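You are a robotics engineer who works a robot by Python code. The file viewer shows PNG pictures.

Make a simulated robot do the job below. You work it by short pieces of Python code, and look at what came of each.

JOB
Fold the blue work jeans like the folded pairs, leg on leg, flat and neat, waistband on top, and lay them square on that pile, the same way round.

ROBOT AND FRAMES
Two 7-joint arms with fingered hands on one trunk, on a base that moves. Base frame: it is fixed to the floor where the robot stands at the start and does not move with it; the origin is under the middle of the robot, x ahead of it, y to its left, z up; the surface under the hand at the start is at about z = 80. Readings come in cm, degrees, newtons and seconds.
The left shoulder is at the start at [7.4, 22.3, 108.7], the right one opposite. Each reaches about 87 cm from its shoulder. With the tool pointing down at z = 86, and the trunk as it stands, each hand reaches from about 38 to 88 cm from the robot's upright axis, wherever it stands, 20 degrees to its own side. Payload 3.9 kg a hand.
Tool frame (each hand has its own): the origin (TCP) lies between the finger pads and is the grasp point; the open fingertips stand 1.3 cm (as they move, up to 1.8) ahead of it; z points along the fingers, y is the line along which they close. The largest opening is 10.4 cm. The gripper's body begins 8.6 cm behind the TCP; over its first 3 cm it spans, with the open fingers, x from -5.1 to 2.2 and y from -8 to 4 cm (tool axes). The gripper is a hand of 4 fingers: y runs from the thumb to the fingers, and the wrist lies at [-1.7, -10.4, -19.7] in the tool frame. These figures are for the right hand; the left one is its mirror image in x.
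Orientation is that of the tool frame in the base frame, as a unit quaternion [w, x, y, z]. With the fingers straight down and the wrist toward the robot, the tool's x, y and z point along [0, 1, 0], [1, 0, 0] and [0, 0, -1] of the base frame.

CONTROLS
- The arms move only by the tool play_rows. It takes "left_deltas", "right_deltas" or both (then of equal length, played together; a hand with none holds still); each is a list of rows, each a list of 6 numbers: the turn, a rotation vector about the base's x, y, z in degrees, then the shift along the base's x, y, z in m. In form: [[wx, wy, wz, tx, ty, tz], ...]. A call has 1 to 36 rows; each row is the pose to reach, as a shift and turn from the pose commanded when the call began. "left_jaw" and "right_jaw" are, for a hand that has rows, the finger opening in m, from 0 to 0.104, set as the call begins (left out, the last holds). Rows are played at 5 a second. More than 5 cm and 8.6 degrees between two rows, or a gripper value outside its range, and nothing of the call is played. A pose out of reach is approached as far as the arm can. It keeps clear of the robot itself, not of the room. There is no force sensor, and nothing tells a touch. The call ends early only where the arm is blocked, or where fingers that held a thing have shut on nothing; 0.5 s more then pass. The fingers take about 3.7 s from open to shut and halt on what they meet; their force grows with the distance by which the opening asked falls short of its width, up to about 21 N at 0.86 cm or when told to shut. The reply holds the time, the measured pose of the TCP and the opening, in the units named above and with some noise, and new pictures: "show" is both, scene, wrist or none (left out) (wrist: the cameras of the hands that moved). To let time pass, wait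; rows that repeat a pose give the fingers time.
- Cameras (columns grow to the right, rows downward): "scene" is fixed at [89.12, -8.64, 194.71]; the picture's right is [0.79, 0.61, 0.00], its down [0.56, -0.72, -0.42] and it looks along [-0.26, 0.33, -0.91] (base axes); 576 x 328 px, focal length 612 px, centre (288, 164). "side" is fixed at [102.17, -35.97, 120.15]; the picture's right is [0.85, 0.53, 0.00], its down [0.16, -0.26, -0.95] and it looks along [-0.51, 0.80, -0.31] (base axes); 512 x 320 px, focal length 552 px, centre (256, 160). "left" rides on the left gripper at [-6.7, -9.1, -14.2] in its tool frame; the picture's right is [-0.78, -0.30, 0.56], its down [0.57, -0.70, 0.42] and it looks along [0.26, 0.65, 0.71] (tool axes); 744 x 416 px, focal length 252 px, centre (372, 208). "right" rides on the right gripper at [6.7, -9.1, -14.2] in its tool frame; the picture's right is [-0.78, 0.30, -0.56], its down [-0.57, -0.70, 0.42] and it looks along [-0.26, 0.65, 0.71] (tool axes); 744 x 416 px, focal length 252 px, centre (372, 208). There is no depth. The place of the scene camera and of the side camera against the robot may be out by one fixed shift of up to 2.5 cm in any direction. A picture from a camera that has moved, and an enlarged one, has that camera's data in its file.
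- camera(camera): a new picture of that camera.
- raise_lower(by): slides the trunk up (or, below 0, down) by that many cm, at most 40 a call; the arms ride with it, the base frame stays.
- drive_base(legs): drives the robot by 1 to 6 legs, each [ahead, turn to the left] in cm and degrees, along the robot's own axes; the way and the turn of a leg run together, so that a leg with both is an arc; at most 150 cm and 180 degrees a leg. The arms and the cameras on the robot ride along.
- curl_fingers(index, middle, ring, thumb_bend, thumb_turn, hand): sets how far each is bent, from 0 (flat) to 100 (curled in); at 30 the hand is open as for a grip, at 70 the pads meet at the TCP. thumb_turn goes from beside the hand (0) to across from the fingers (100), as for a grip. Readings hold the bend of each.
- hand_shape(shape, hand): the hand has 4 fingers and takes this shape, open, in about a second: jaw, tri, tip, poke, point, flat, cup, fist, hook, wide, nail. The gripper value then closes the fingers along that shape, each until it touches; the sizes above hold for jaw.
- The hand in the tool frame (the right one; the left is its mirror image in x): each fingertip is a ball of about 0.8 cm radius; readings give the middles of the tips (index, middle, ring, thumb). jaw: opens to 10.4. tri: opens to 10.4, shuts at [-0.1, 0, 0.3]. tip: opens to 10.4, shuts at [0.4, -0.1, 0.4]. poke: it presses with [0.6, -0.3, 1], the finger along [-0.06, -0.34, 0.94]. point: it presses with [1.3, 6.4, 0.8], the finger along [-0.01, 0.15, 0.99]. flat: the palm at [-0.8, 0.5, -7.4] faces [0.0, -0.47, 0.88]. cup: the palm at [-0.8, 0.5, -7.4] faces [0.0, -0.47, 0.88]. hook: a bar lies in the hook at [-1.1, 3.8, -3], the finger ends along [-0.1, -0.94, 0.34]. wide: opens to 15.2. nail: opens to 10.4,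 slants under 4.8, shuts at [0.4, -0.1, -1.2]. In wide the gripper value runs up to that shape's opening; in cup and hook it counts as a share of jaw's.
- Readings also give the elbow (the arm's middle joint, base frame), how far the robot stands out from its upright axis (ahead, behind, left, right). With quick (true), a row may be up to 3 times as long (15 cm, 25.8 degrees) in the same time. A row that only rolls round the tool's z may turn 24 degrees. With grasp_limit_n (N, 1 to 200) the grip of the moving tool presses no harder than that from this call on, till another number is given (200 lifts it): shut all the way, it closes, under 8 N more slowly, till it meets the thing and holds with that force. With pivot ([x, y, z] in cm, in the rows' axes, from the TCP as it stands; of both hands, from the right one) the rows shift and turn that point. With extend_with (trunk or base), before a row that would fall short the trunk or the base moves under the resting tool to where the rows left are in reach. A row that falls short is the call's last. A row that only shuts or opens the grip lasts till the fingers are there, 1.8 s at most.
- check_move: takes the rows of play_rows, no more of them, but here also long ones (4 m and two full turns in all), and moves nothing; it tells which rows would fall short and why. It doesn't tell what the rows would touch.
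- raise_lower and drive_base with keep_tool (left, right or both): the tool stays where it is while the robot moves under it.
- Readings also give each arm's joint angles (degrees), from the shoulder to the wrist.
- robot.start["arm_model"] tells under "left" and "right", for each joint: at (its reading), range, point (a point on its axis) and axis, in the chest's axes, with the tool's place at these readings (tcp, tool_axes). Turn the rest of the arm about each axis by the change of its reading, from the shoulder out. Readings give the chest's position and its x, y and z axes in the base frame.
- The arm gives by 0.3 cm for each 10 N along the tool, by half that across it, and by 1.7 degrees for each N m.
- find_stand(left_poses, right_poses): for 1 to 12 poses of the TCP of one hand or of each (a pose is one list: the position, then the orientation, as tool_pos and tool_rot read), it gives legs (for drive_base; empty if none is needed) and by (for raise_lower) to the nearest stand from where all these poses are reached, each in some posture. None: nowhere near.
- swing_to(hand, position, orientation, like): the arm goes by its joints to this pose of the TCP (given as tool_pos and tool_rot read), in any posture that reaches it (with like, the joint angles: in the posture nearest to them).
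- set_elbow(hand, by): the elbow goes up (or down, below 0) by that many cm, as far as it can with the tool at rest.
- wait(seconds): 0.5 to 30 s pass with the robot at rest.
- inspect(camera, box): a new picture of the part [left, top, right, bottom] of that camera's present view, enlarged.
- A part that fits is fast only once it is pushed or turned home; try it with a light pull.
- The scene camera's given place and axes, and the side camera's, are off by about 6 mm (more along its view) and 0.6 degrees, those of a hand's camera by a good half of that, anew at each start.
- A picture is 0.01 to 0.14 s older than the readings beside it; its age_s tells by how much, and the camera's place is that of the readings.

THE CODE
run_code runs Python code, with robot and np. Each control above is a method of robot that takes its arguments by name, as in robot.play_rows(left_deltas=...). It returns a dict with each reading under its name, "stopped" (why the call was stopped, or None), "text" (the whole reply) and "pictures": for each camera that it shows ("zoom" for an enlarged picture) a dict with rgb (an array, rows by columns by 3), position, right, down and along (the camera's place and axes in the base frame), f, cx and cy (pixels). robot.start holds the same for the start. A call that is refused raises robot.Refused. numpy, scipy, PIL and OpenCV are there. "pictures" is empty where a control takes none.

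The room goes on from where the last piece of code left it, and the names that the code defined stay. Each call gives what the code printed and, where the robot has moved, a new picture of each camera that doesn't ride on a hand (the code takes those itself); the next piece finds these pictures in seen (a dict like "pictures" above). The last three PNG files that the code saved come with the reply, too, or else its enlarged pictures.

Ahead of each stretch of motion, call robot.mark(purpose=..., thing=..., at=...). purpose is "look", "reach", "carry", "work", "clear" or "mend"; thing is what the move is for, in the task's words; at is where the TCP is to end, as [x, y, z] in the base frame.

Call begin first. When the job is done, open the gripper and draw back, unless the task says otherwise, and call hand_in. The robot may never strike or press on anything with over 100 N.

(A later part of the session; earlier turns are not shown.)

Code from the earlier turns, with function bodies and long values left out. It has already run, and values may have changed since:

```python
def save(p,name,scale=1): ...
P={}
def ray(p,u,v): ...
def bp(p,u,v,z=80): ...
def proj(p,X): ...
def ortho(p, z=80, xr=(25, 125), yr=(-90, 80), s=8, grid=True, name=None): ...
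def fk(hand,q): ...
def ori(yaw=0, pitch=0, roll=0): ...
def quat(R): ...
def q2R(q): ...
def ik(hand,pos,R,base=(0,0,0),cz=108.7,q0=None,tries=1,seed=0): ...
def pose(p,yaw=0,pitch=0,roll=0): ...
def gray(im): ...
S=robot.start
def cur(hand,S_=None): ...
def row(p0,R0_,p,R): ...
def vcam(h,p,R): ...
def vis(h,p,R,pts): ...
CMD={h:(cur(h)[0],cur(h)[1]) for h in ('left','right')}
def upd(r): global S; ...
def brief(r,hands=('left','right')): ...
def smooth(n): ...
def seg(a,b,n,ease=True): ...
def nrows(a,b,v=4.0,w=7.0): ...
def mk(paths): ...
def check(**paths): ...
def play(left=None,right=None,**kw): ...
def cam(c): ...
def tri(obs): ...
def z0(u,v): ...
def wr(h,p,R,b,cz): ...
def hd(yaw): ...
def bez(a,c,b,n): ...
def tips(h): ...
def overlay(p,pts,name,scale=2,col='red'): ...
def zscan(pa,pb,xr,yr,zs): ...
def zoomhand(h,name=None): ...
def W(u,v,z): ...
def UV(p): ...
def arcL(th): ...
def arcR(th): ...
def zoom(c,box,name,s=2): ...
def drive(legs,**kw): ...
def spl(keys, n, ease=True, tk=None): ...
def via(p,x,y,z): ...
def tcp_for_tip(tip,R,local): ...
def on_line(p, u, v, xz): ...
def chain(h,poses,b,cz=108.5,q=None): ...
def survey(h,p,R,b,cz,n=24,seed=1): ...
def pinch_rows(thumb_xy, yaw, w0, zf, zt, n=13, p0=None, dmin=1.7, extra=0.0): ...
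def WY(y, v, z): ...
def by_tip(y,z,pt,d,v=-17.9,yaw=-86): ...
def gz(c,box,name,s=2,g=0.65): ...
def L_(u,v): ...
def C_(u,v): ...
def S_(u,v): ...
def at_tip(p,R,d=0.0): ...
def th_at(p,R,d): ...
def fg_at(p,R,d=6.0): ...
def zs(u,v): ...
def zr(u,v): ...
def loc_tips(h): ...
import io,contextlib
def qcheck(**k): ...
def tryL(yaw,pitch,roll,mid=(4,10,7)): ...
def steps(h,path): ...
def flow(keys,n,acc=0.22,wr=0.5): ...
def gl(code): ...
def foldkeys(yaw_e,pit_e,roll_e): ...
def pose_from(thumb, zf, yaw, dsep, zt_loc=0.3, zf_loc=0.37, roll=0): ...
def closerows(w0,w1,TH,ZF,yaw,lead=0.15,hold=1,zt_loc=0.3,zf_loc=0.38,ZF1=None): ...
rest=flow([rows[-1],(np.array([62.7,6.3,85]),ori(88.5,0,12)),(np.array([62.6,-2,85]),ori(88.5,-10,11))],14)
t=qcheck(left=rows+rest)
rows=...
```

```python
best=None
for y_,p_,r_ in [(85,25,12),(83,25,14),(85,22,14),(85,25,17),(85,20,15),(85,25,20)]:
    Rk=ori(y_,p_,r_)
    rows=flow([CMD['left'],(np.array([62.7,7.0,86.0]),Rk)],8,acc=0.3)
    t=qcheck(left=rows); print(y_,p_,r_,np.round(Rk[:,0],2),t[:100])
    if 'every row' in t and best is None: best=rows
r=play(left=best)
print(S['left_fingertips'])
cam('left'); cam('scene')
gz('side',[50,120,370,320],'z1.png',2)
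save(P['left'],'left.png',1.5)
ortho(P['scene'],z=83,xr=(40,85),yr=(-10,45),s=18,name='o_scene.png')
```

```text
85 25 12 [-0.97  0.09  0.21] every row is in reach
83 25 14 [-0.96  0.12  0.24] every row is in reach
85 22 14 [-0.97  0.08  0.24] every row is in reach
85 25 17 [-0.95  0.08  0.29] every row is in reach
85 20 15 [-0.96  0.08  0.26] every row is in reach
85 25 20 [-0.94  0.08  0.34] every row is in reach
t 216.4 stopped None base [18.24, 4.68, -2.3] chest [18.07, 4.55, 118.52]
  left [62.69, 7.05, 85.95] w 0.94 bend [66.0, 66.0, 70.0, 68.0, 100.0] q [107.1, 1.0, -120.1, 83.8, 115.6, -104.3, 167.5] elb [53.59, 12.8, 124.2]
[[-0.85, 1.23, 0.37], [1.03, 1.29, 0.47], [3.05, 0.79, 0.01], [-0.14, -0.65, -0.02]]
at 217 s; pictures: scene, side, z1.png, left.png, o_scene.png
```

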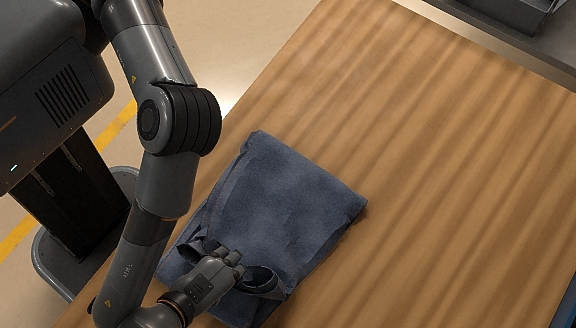

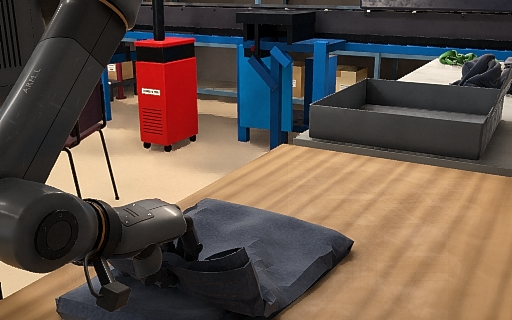

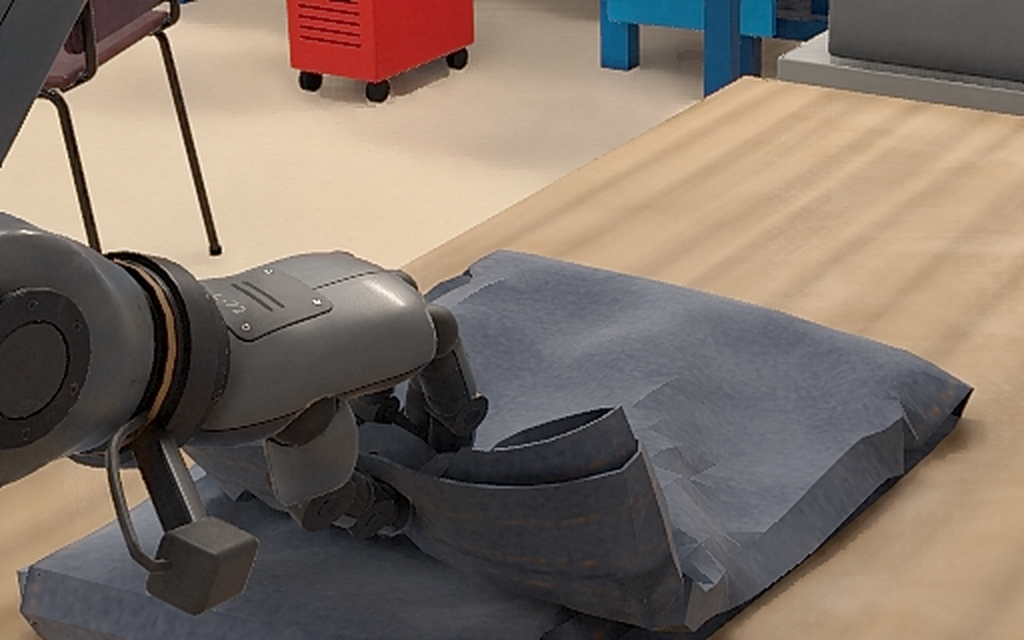

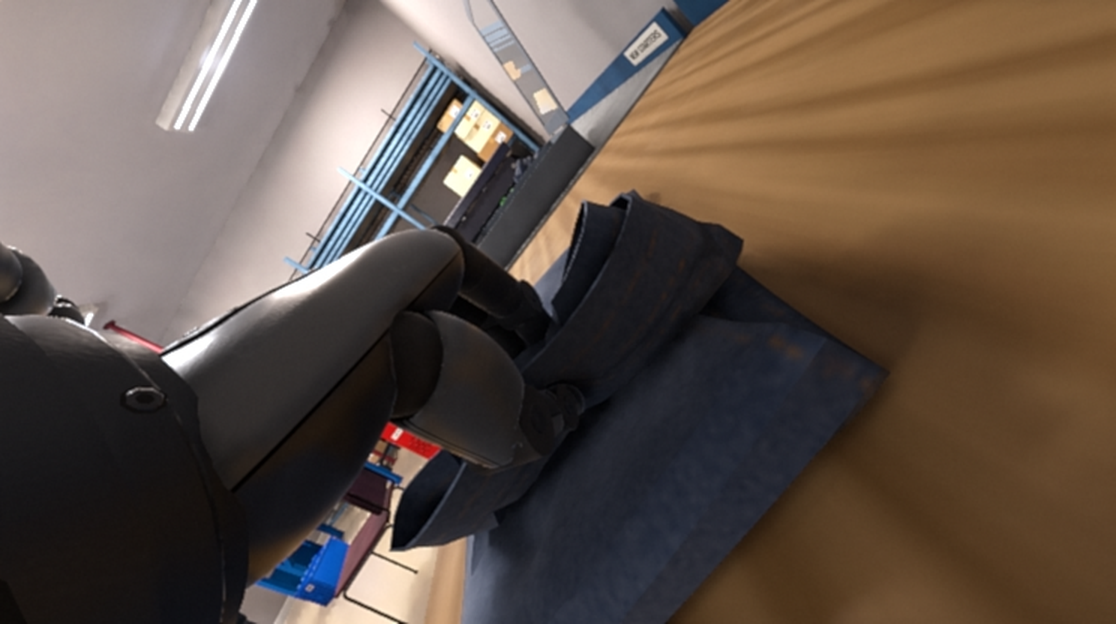

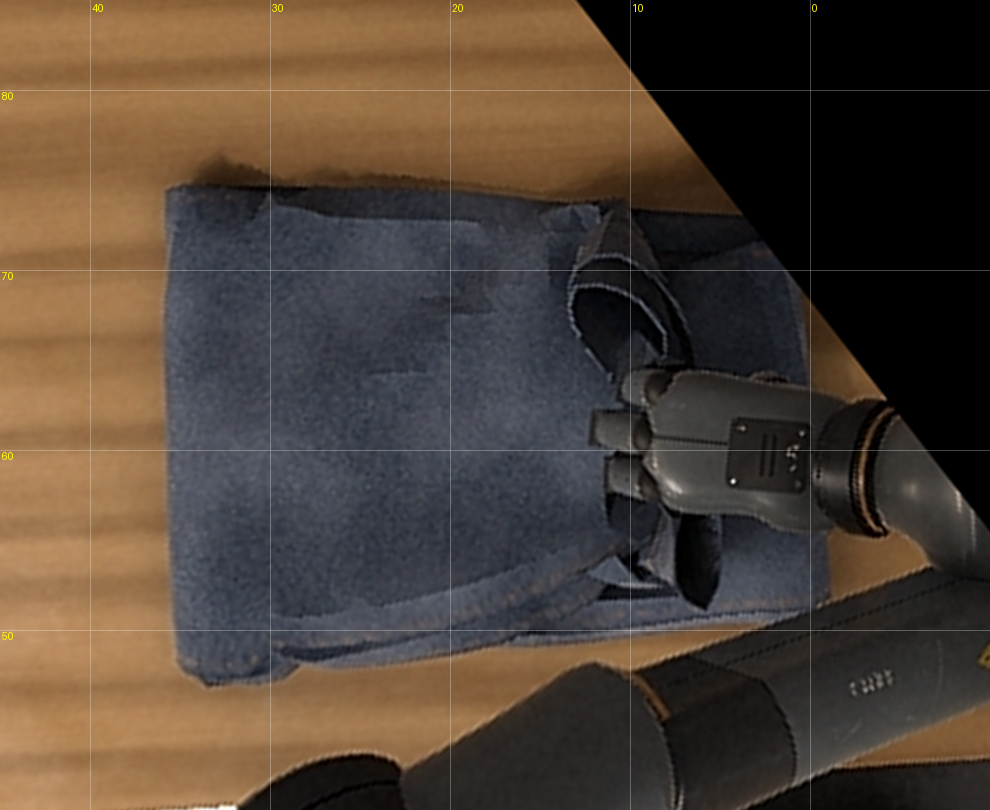

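```python
def floc(w): return np.array([0.0,(w+1.87)/2-0.05,0.38])
keys=[(0.94,(62.8,8.2,86.1),(85,25,12)),(2.5,(62.9,8.0,86.2),(85,18,11)),(4.5,(63.2,7.2,86.2),(85,6,10)),(6.0,(63.6,5.5,85.9),(85,-4,9)),(6.0,(64,2.5,85.2),(85,-12,8))]
tk=[0,3,6.5,10,14]
rows=[]
for i in range(1,15):
    w=min(6.0,0.94+2.81*(i*0.2+0.05))
    tpos=np.array([np.interp(i,tk,[k[1][j] for k in keys]) for j in range(3)])
    ang=[np.interp(i,tk,[k[2][j] for k in keys]) for j in range(3)]
    Rk=ori(*ang); rows.append((tpos-Rk@floc(w),Rk))
print(np.round([p_ for p_,_ in rows],1))
t=qcheck(left=rows); print(t,steps('left',rows))
if 'every row' in t:
    robot.mark(purpose='work',thing='waistband of the jeans: let go and lay it flat',at=[float(x) for x in rows[-1][0]])
    r=play(left=rows,left_jaw=0.06)
    print(tips('left'))
    cam('left'); cam('scene')
    gz('side',[50,120,370,320],'z1.png',2)
    save(P['left'],'left.png',1.5)
    ortho(P['scene'],z=83,xr=(40,85),yr=(-10,45),s=18,name='o_scene.png')
```

```text
[[62.6  6.4 85.8]
 [62.6  6.1 85.8]
 [62.6  5.7 85.9]
 [62.7  5.2 85.9]
 [62.8  4.7 86. ]
 [62.9  4.2 86.2]
 [63.   3.6 86.3]
 [63.1  2.8 86.3]
 [63.2  2.1 86.4]
 [63.4  1.7 86.5]
 [63.5  0.9 86.5]
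 [63.6  0.2 86.5]
 [63.7 -0.5 86.4]
 [63.8 -1.2 86.4]]
every row is in reach (np.float64(0.7706867572582096), np.float64(3.4404520536071534))
t 221.7 stopped None base [18.24, 4.68, -2.3] chest [18.09, 4.55, 118.53]
  left [63.85, -1.16, 86.35] w 6.05 bend [47.0, 47.0, 47.0, 47.0, 100.0] q [108.1, 17.9, -109.6, 94.7, 113.5, -78.6, 170.3] elb [55.4, 20.0, 128.01]
[[64.98577807  2.32297653 85.07380147]
 [62.95148669  2.5380492  85.39333602]
 [60.75925685  2.85970115 86.02703023]
 [63.56849367 -5.06695373 86.92181005]]
at 222 s; pictures: scene, side, z1.png, left.png, o_scene.png
```

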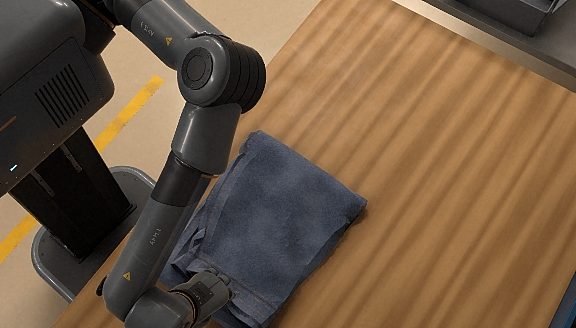

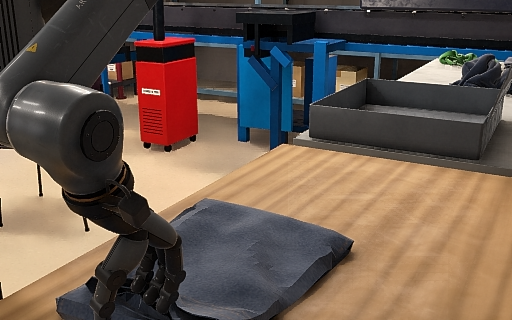

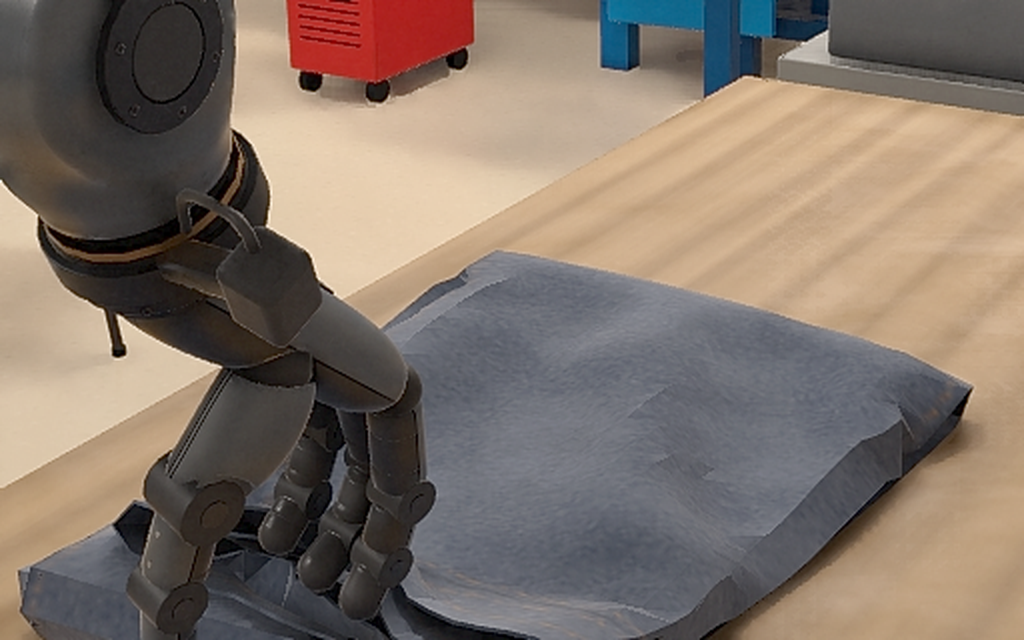

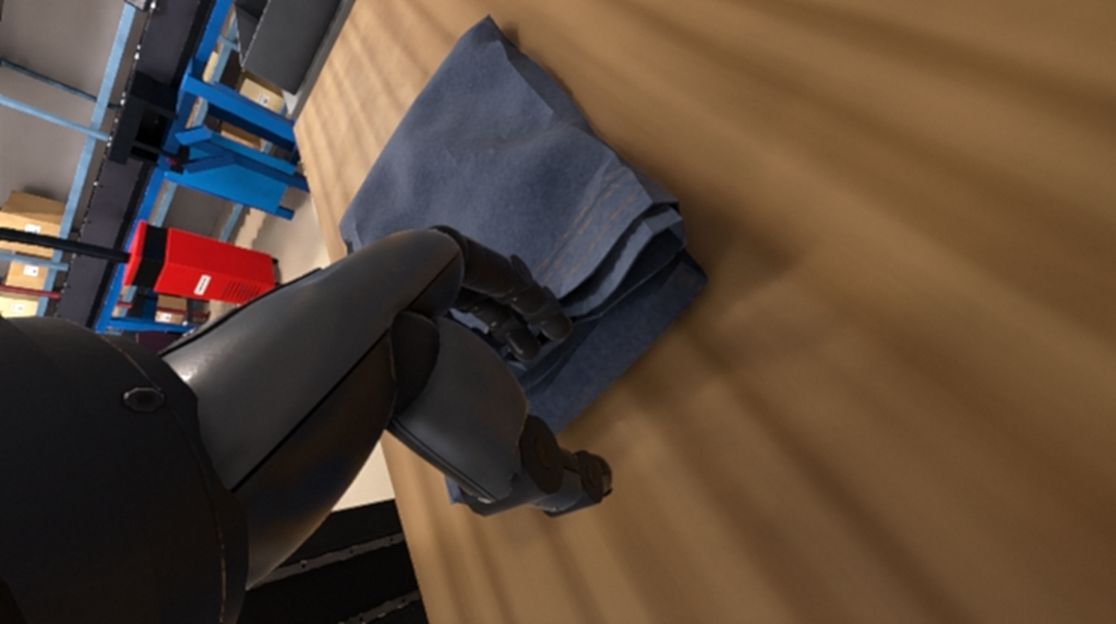

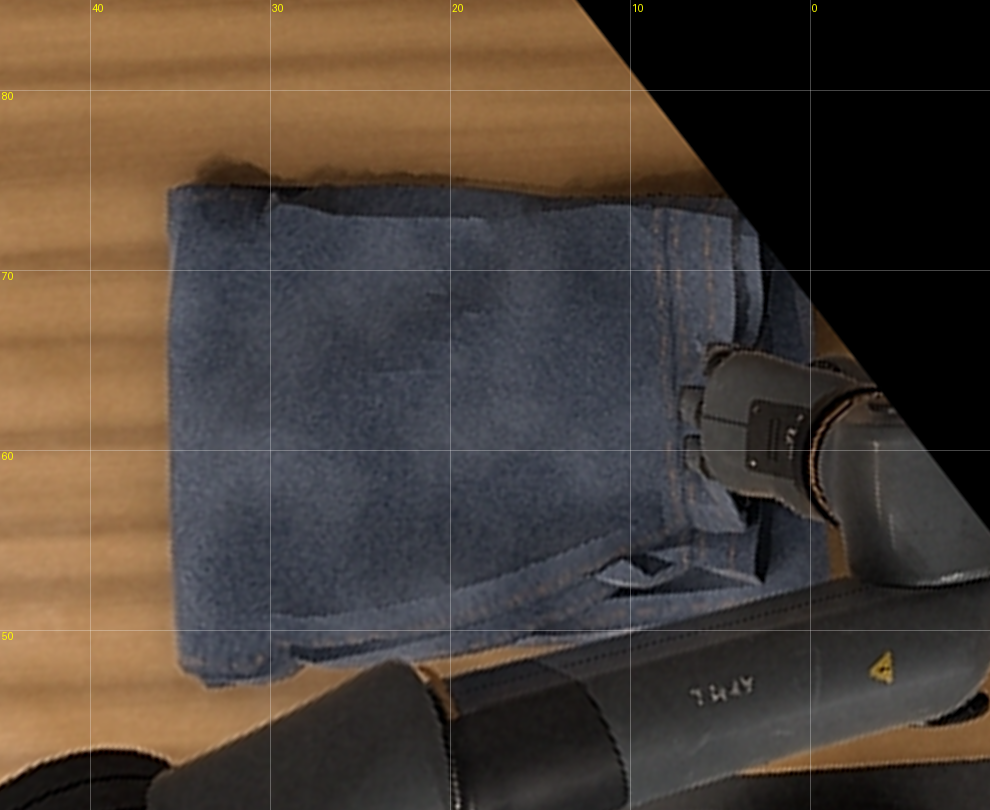

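```python
pc,Rc=CMD['left']
outL=flow([CMD['left'],(pc+[0,0.3,4],Rc),(np.array([63,18,99.]),ori(60,-15,5)),(np.array([62,36,103.]),ori(0,-12)),(np.array([61,40,103.]),ori(-35,-10))],16)
def inR_(yaw,pit,roll,n=12):
    return flow([CMD['right'],(np.array([59,-12,97.]),ori((yaw-32)/2-8,-15,roll/2)),(np.array([61,3,89.]),ori(yaw,pit,roll))],n)
for yaw,roll in [(-90,0),(-90,-8),(-85,0)]:
    a=[CMD['right']]*4+inR_(yaw,-12,roll)
    b=[(np.array([61,3,82.3]),ori(yaw,-12,roll)),(np.array([61,5,82.3]),ori(yaw,-22,roll)),(np.array([61,6.3,82.3]),ori(yaw,-33,roll)),(np.array([61.5,2,88]),ori(yaw,-33,roll)),(np.array([63,-10,94]),ori(yaw,-35,roll/2)),(np.array([64.5,-22,96]),ori(yaw,-38,0)),(np.array([64.7,-34,96]),ori(yaw,-40,0)),(np.array([64.7,-45,94]),ori(yaw,-40,0)),(np.array([64.7,-55,92]),ori(yaw,-40,0)),(np.array([64.7,-65,88]),ori(yaw,-35,0)),(np.array([64.7,-70,88]),ori(yaw,-15,0))]
    print(yaw,roll,qcheck(left=outL+[outL[-1]]*len(b),right=a+b)[:400])
```

```text
-90 0 left hand would fall short: row 9, 10, 11 (row 9: joint 3, 4 at its end (1 is at the shoulder); short by 1.8 cm and 5.0 degrees; another posture of the arm reaches the last pose; with extend_with the robot looks for a place from w
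-90 -8 left hand would fall short: row 9, 10, 11 (row 9: joint 3, 4 at its end (1 is at the shoulder); short by 1.8 cm and 5.0 degrees; another posture of the arm reaches the last pose; with extend_with the robot looks for a place from w
-85 0 left hand would fall short: row 9, 10, 11 (row 9: joint 3, 4 at its end (1 is at the shoulder); short by 1.8 cm and 5.0 degrees; another posture of the arm reaches the last pose; with extend_with the robot looks for a place from w
at 225 s; pictures: scene, side
```

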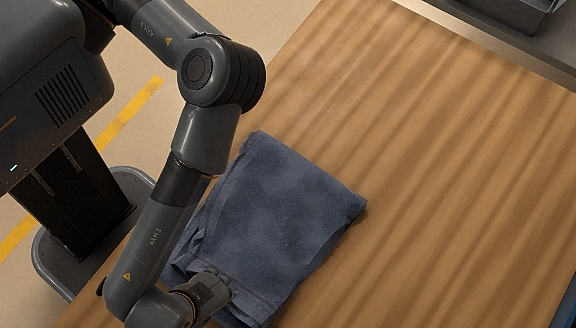

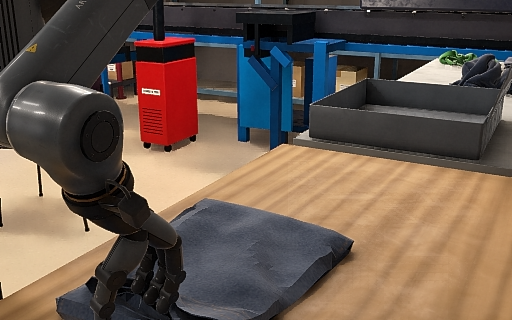

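```python
def qcheck(**k):
    with contextlib.redirect_stdout(io.StringIO()):
        t=check(**k)
    return ' | '.join(l[:260] for l in t.split('\n') if 'fingertips at' not in l)
outL=flow([CMD['left'],(pc+[0.3,0.3,4],Rc),(np.array([69,16,98.]),ori(62,-17,6)),(np.array([71,34,102.]),ori(10,-14)),(np.array([69,40,103.]),ori(-30,-10))],16)
for yaw,roll in [(-90,0),(-90,-8),(-85,0)]:
    a=[CMD['right']]*4+inR_(yaw,-12,roll)
    b=[(np.array([61,3,82.3]),ori(yaw,-12,roll)),(np.array([61,5,82.3]),ori(yaw,-22,roll)),(np.array([61,6.3,82.3]),ori(yaw,-33,roll)),(np.array([61.5,2,88]),ori(yaw,-33,roll)),(np.array([63,-10,94]),ori(yaw,-35,roll/2)),(np.array([64.5,-22,96]),ori(yaw,-38,0)),(np.array([64.7,-34,96]),ori(yaw,-40,0)),(np.array([64.7,-45,94]),ori(yaw,-40,0)),(np.array([64.7,-55,92]),ori(yaw,-40,0)),(np.array([64.7,-65,88]),ori(yaw,-35,0)),(np.array([64.7,-70,88]),ori(yaw,-15,0))]
    print(yaw,roll,qcheck(left=outL+[outL[-1]]*len(b),right=a+b))
```

```text
-90 0 every row is in reach
-90 -8 every row is in reach
-85 0 every row is in reach
at 225 s; pictures: scene, side
```

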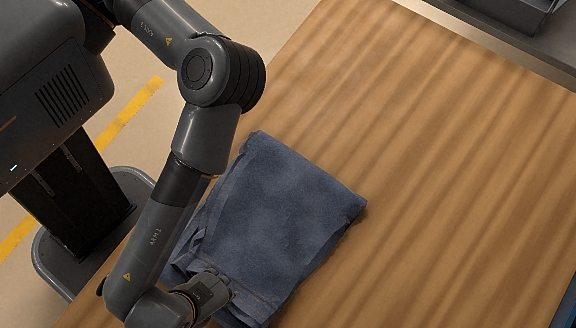

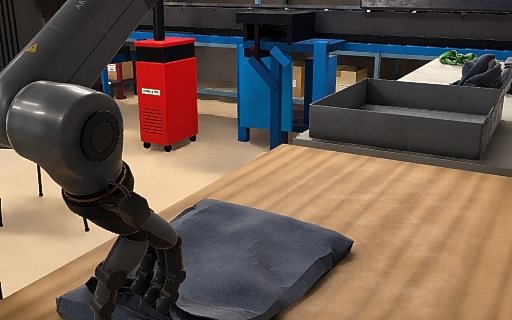

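```python
cam('right'); pile_ref=P['right']
outL=flow([CMD['left'],(pc+[0.3,0.3,4],Rc),(np.array([69,16,98.]),ori(62,-17,6)),(np.array([71,34,102.]),ori(10,-14)),(np.array([69,40,103.]),ori(-30,-10))],22)
inR=[CMD['right']]*8+flow([CMD['right'],(np.array([58,-16,99.]),ori(-62,-16,0)),(np.array([60.5,-6,96.]),ori(-84,-14,0))],14)
t=qcheck(left=outL,right=inR); print(t,steps('left',outL),steps('right',inR))
if 'every row' in t:
    robot.mark(purpose='reach',thing='folded jeans: their waistband end (left hand clears)',at=[61,3,82.3])
    r=play(left=outL,right=inR,right_jaw=0.104)
    for c in ['left','right','scene','side']: cam(c)
    gz('side',[40,170,370,320],'z1.png',2)
    save(P['left'],'left.png',1.5)
    ortho(P['scene'],z=83,xr=(40,85),yr=(-10,45),s=18,name='o_scene.png')
```

```text
every row is in reach (np.float64(3.9786277052626438), np.float64(8.423715013986182)) (np.float64(2.478477311273686), np.float64(4.744468260467267))
t 229.7 stopped None base [18.24, 4.68, -2.3] chest [18.07, 4.59, 118.46]
  left [68.99, 40.01, 102.95] w 6.05 bend [47.0, 47.0, 47.0, 47.0, 100.0] q [117.7, 110.8, -119.9, 121.7, 103.3, -53.7, -1.0] elb [30.0, 53.6, 129.0]
  right [60.53, -5.99, 96.06] w 9.48 bend [30.0, 30.0, 30.0, 37.0, 98.0] q [84.6, 55.0, -79.1, 111.5, -96.1, 103.1, -25.4] elb [50.29, -33.6, 123.09]
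at 230 s; pictures: scene, side, z1.png, left.png, o_scene.png
```

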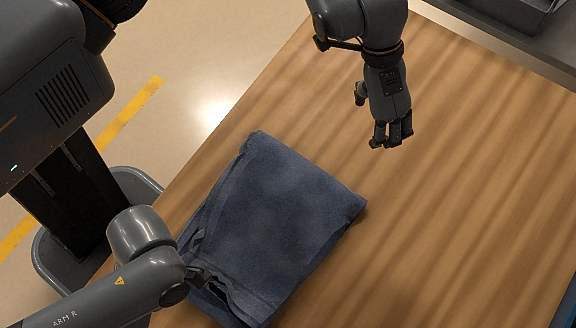

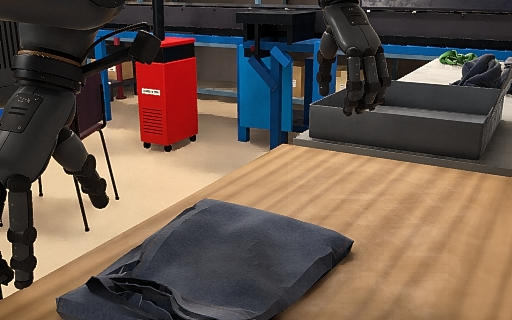

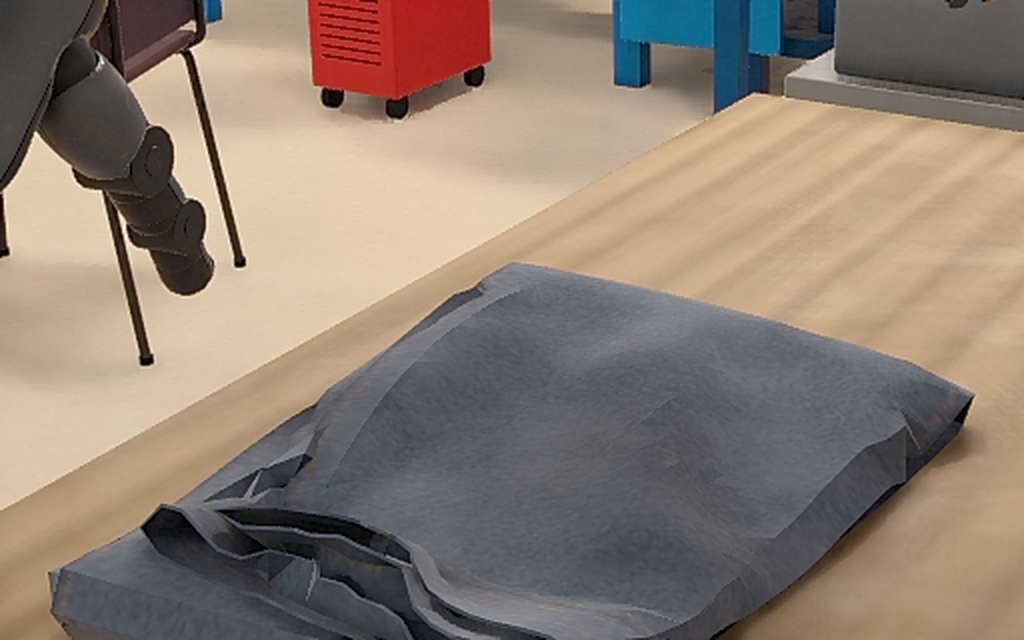

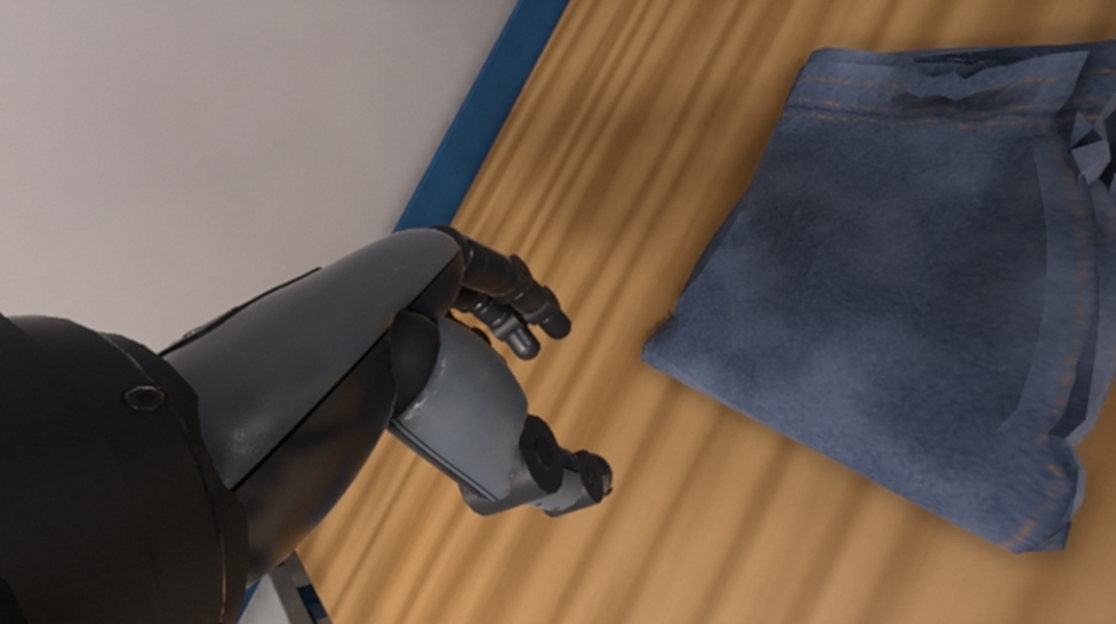

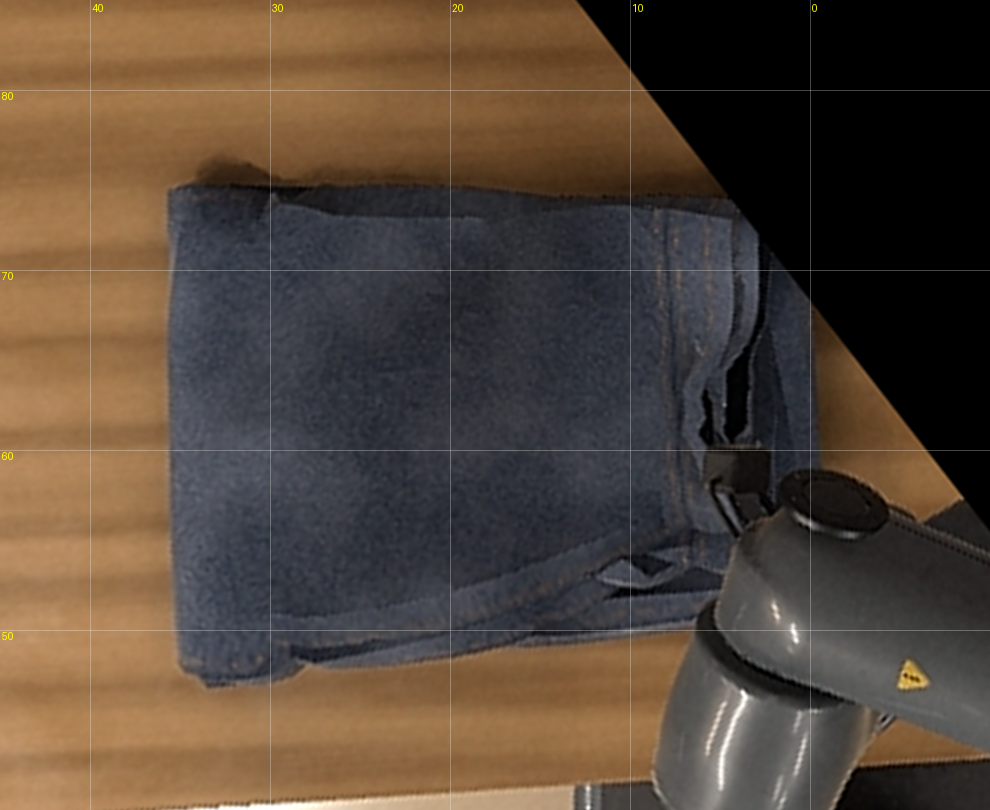

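```python
save(P['right'],'right.png',1.5)
gz('side',[50,245,210,320],'z1.png',2)
gz('left',[520,10,744,140],'z2.png',2)
print(S['right_fingertips'])
```

```text
[[1.17, 5.85, 0.31], [-1.09, 5.97, 0.39], [-3.47, 6.05, 0.04], [0.01, -6.01, 0.06]]
at 233 s; pictures: right.png, z1.png, z2.png
```

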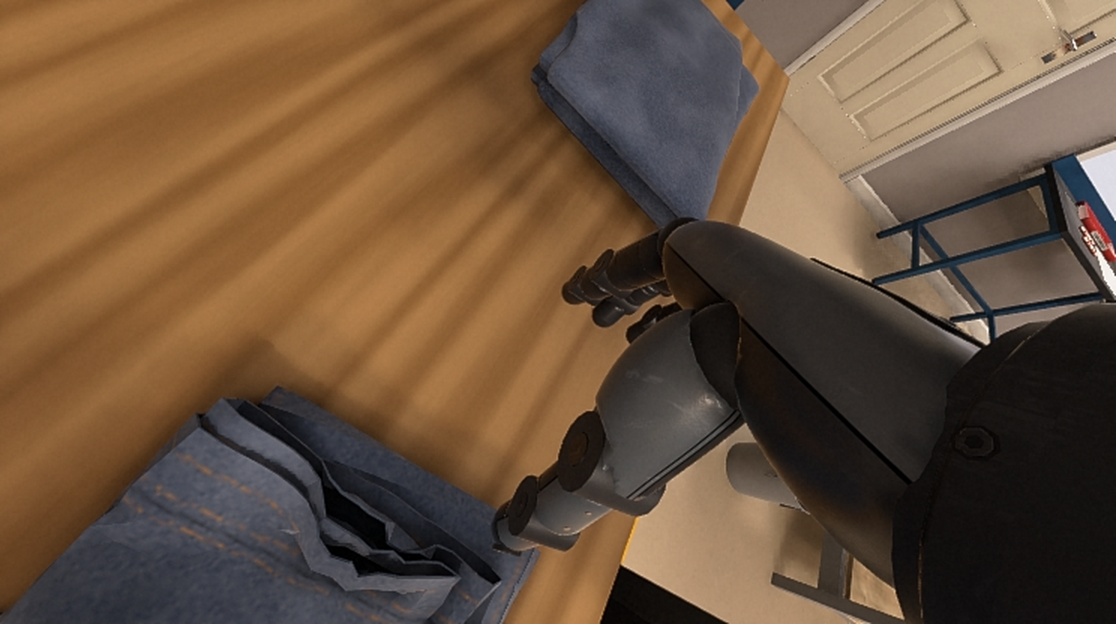

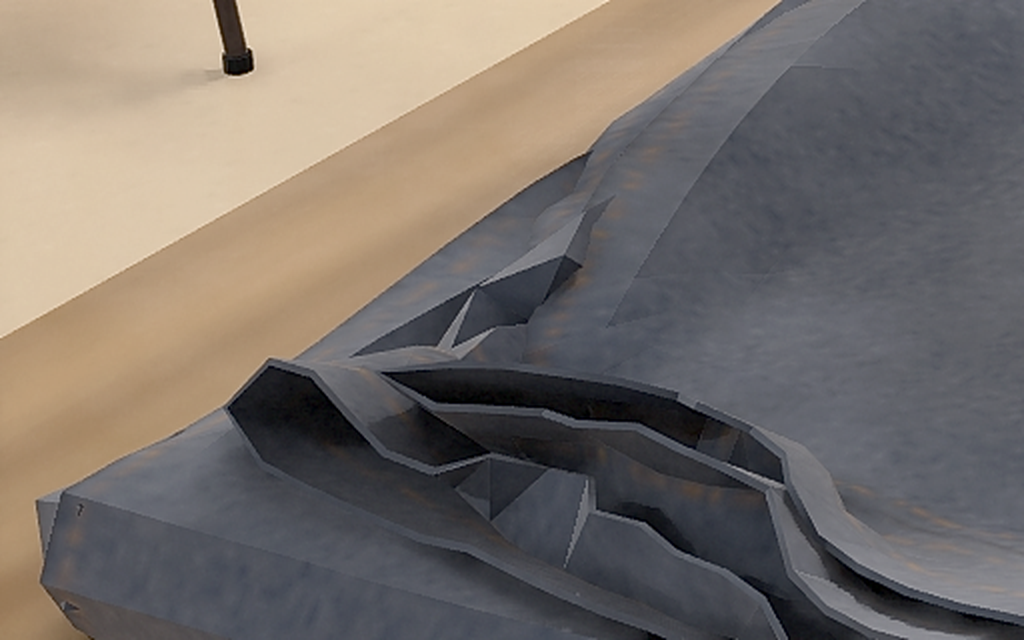

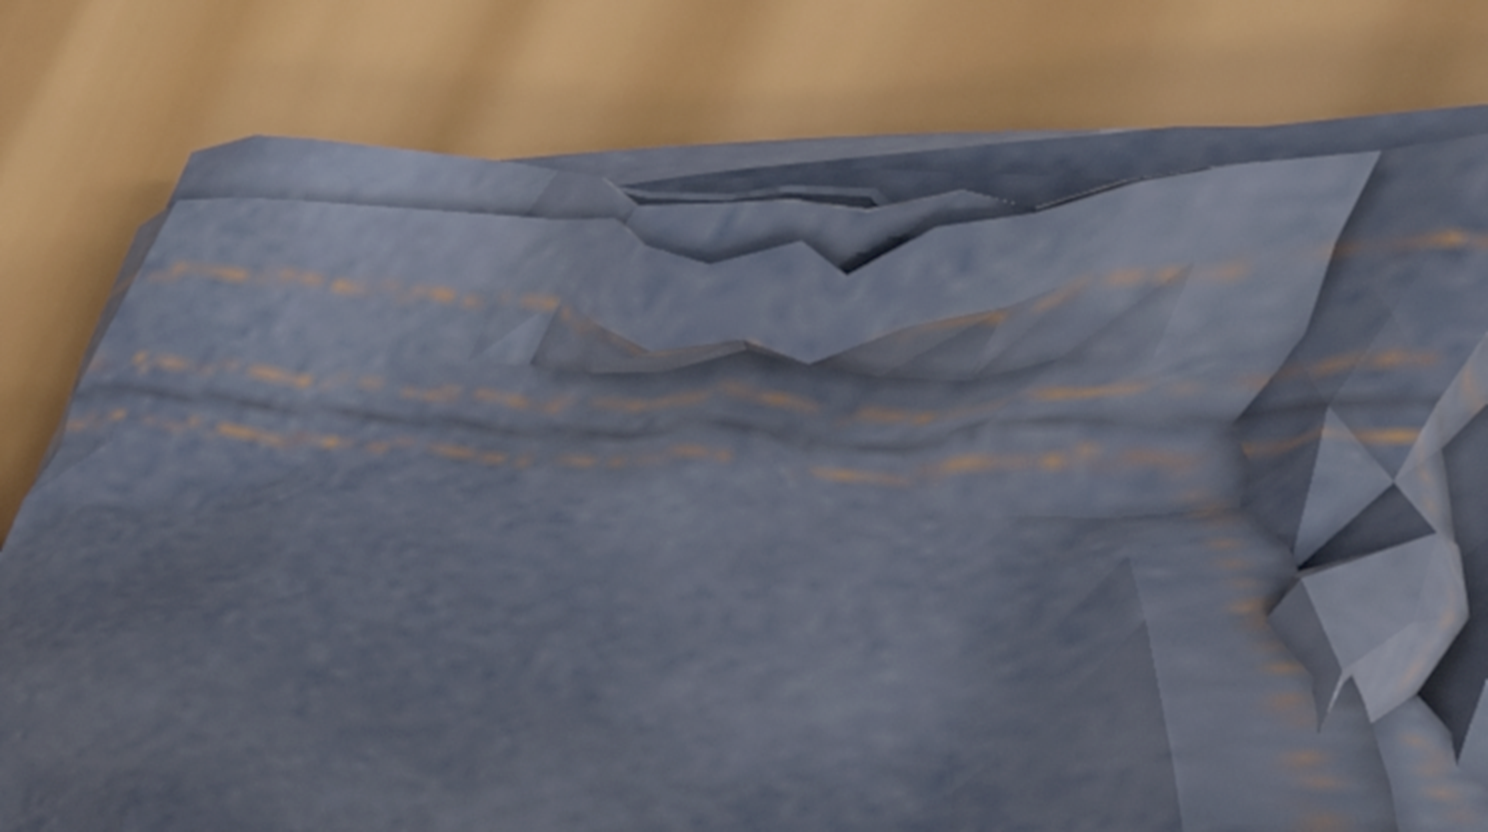

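```python
ortho(P['right'],z=81.8,xr=(45,80),yr=(-10,15),s=24,name='o_right.png')
ortho(pile_ref,z=85.3,xr=(45,85),yr=(-80,-25),s=16,name='o_pile.png')
ortho(P['left'],z=83.3,xr=(42,80),yr=(-5,42),s=18,name='o_left.png')
# heights of some bundle points from scene+side+left
pr_=P['right']; pl_=P['left']; psc=P['scene']; psd=P['side']
print('far-left corner',tri([(psc,367,202),(psd,354,241),(pl_,643/1.5,351/1.5)]))
print('near-left corner',tri([(psd,205,199),(pl_,1017/1.5,552/1.5)]))
```

```text
far-left corner (array([74.32, 35.61, 82.81]), array([0.16, 0.13, 0.13]))
near-left corner (array([47.41, 35.73, 83.59]), array([1.03, 1.03]))
at 233 s; pictures: o_right.png, o_pile.png, o_left.png
```

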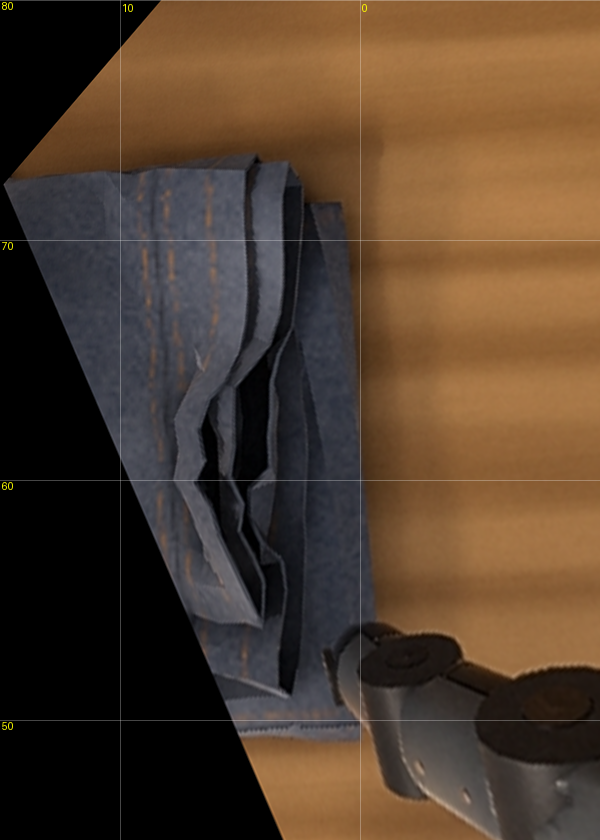

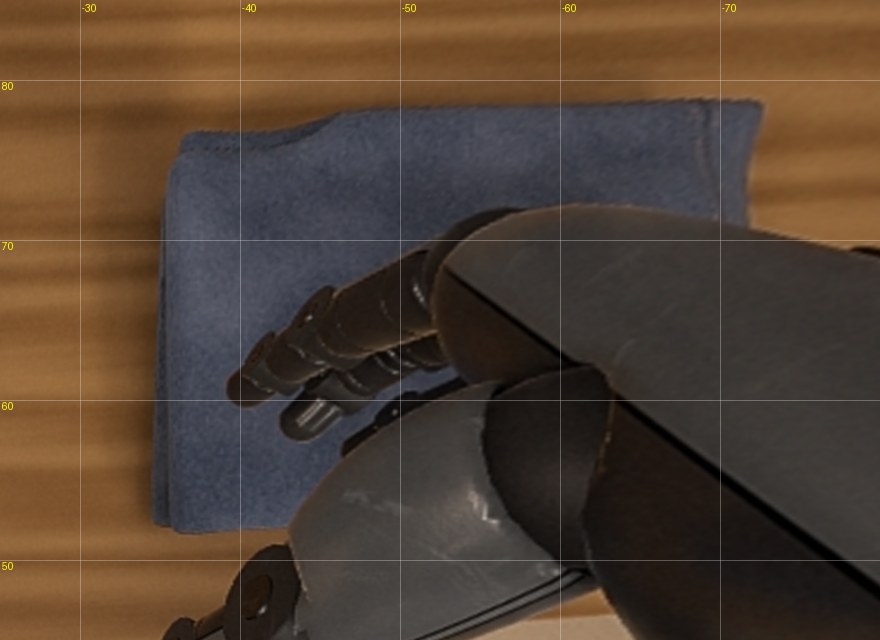

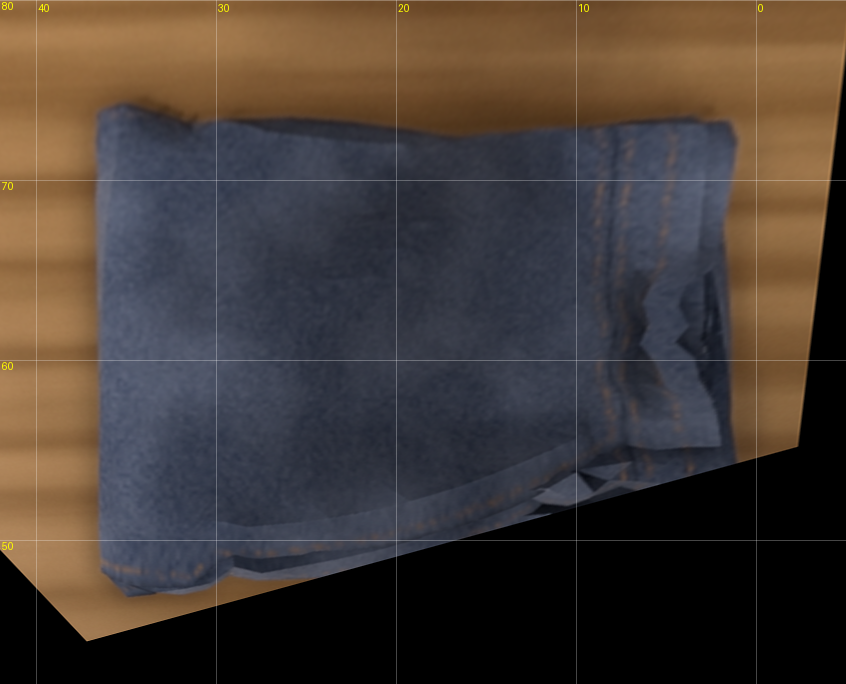

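```python
def poseR(thumb,zf,yaw,dsep,zt_loc,zf_loc):
    dz=thumb[2]-zf
    L=np.hypot(dsep,zf_loc-zt_loc); a0=np.degrees(np.arctan2(zf_loc-zt_loc,dsep))
    pit=-(np.degrees(np.arcsin(np.clip(dz/L,-1,1)))-a0)
    R=ori(yaw,pit,0)
    return np.array(thumb,float)-R@np.array([0,-dsep/2-0.02,zt_loc]),R,pit
pp,RR,pit=poseR([61.2,9.3,83.35],80.9,-88,11.98,0.06,0.39); print(pp,pit,pp+(RR@np.array(S['right_fingertips']).T).T)
path=flow([CMD['right'],(pp+[0,-1.5,7],RR),(pp+[0,0,3.0],RR),(pp+[0,0,0.4],RR)],11)+[(pp+[0,0,0.15],RR),(pp,RR)]
t=qcheck(right=path); print(t,steps('right',path))
if 'every row' in t:
    robot.mark(purpose='reach',thing='folded jeans: pinch their waistband end',at=[float(x) for x in pp])
    r=play(right=path)
    print(tips('right'),S['right_fingertips'],cur('right')[0]-pp)
    cam('right'); save(P['right'],'right.png',1.5)
    gz('right',[350,160,450,230],'z2.png',2)
    gz('side',[30,220,190,320],'z1.png',2)
```

```text
[61.40679068  3.37828964 82.34288333] -10.218266633216572 [[62.77508257 -2.27962452 81.00001895]
 [60.52008552 -2.4623389  80.9       ]
 [58.14644992 -2.68613452 81.2302568 ]
 [61.20999391  9.30034899 83.35      ]]
every row is in reach (np.float64(1.966299166409926), np.float64(1.0523132599464813))
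t 237.6 stopped None base [18.24, 4.68, -2.3] chest [18.08, 4.6, 118.58]
  right [61.51, 3.44, 82.37] w 9.48 bend [30.0, 30.0, 30.0, 37.0, 98.0] q [81.1, 25.9, -91.5, 86.9, -102.4, 95.7, -15.4] elb [54.81, -21.29, 116.31]
[[62.88295388 -2.21608376 81.02418643]
 [60.62796193 -2.40215412 80.93043614]
 [58.25558371 -2.62941636 81.26729437]
 [61.30721477  9.36191358 83.37678581]] [[1.17, 5.85, 0.31], [-1.09, 5.97, 0.39], [-3.47, 6.05, 0.04], [0.01, -6.01, 0.06]] [0.10320932 0.06171036 0.02711667]
at 239 s; pictures: scene, side, right.png, z2.png, z1.png
```

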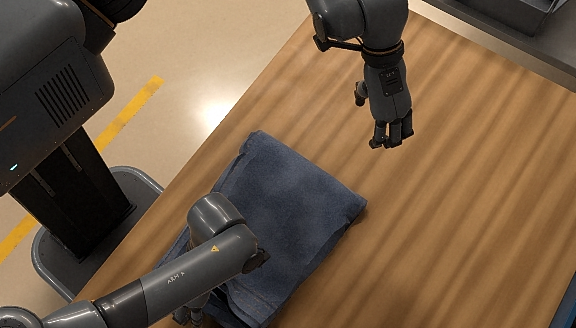

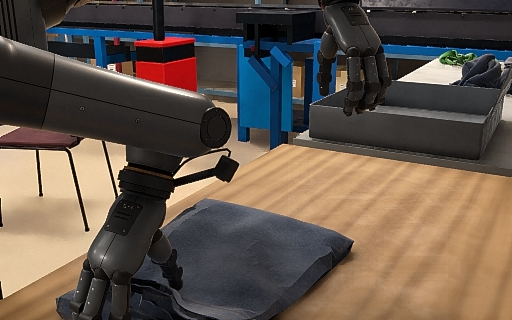

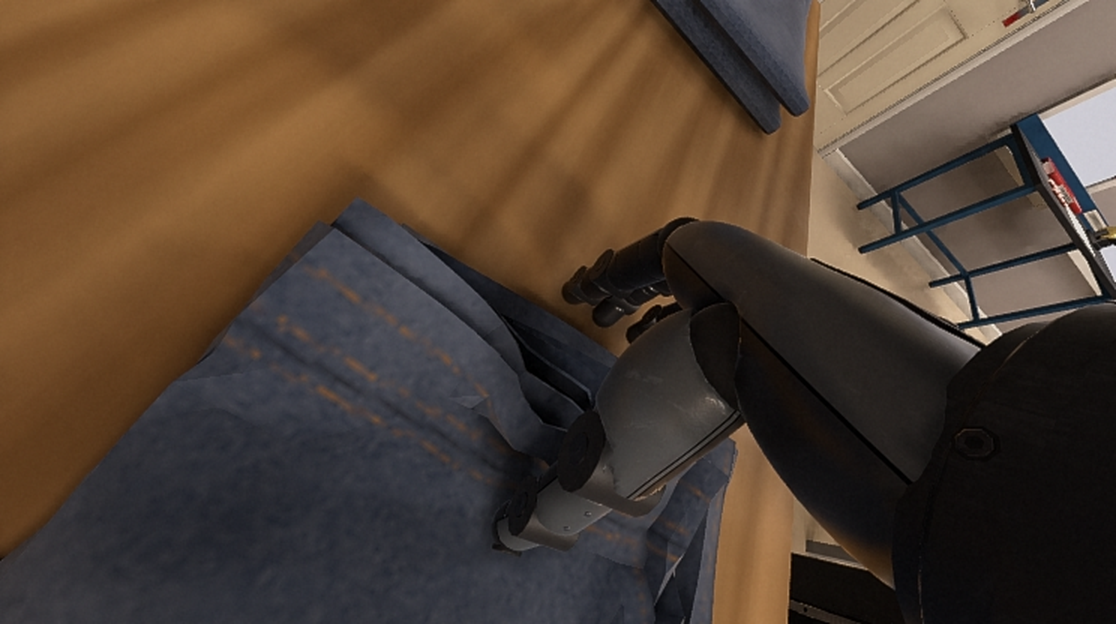

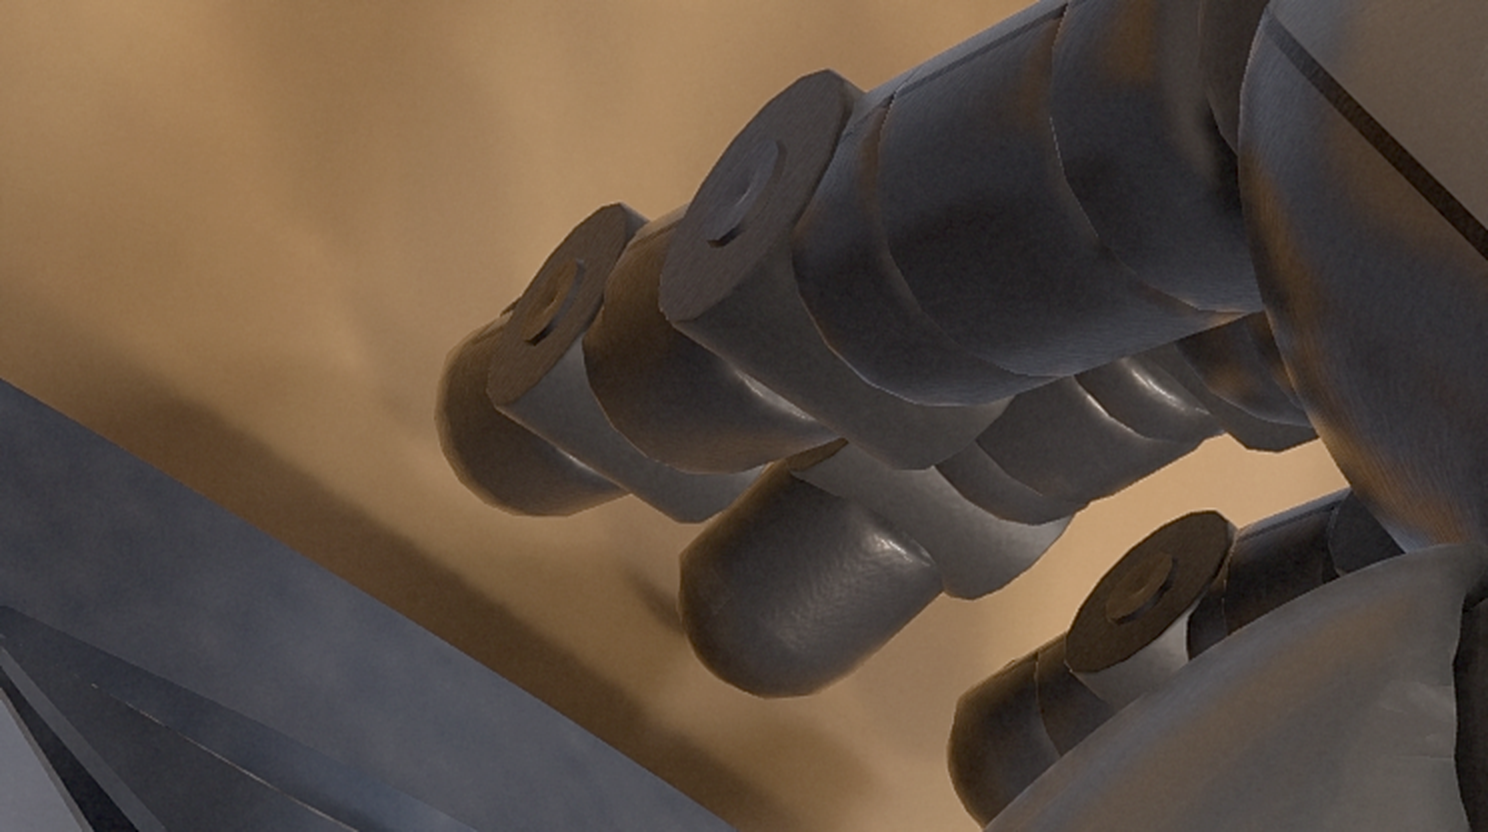

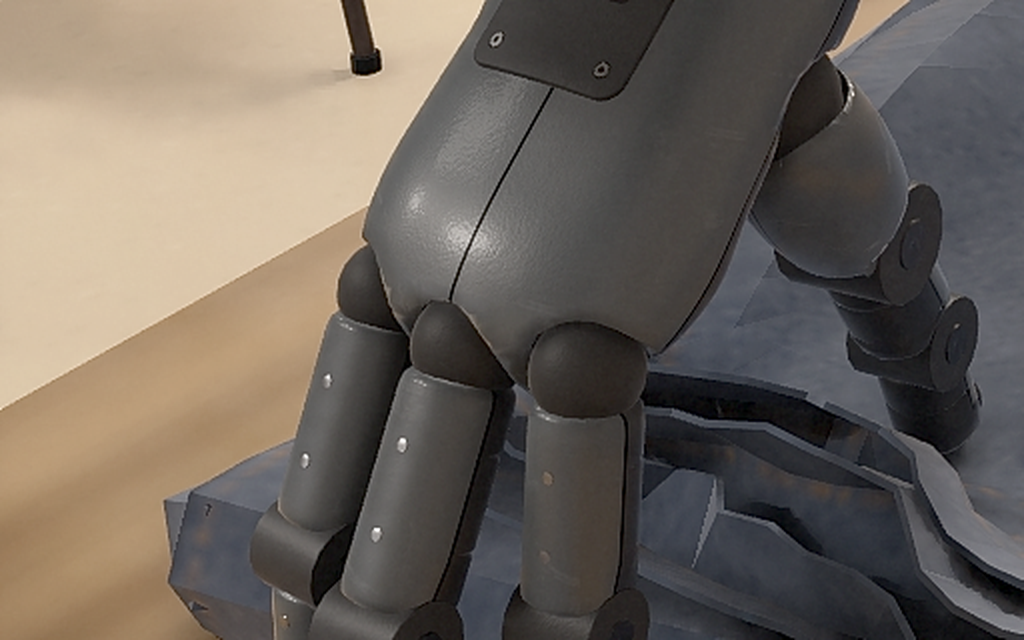

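```python
pp,RR,pit=poseR([61.2,9.3,82.75],80.72,-88,11.98,0.06,0.39); print(pit)
r=play(right=seg(CMD['right'],(pp,RR),2))
print(tips('right'),S['right_fingertips'],cur('right')[0]-pp)
gz('right',[300,160,450,390],'z2.png',2)
```

```text
-8.174188410695422
t 242.7 stopped None base [18.24, 4.68, -2.3] chest [18.09, 4.62, 118.58]
  right [61.49, 3.45, 81.99] w 9.48 bend [30.0, 30.0, 30.0, 37.0, 98.0] q [81.3, 24.0, -92.3, 85.1, -102.5, 97.1, -15.3] elb [54.9, -20.29, 116.11]
[[62.86570215 -2.25319847 80.86373591]
 [60.61094151 -2.44258573 80.77107033]
 [58.23763466 -2.65676944 81.10995072]
 [61.28541111  9.40589844 82.77052364]] [[1.17, 5.85, 0.31], [-1.09, 5.97, 0.39], [-3.47, 6.05, 0.04], [0.01, -6.01, 0.06]] [0.08208724 0.10384256 0.03512957]
at 243 s; pictures: scene, side, z2.png
```

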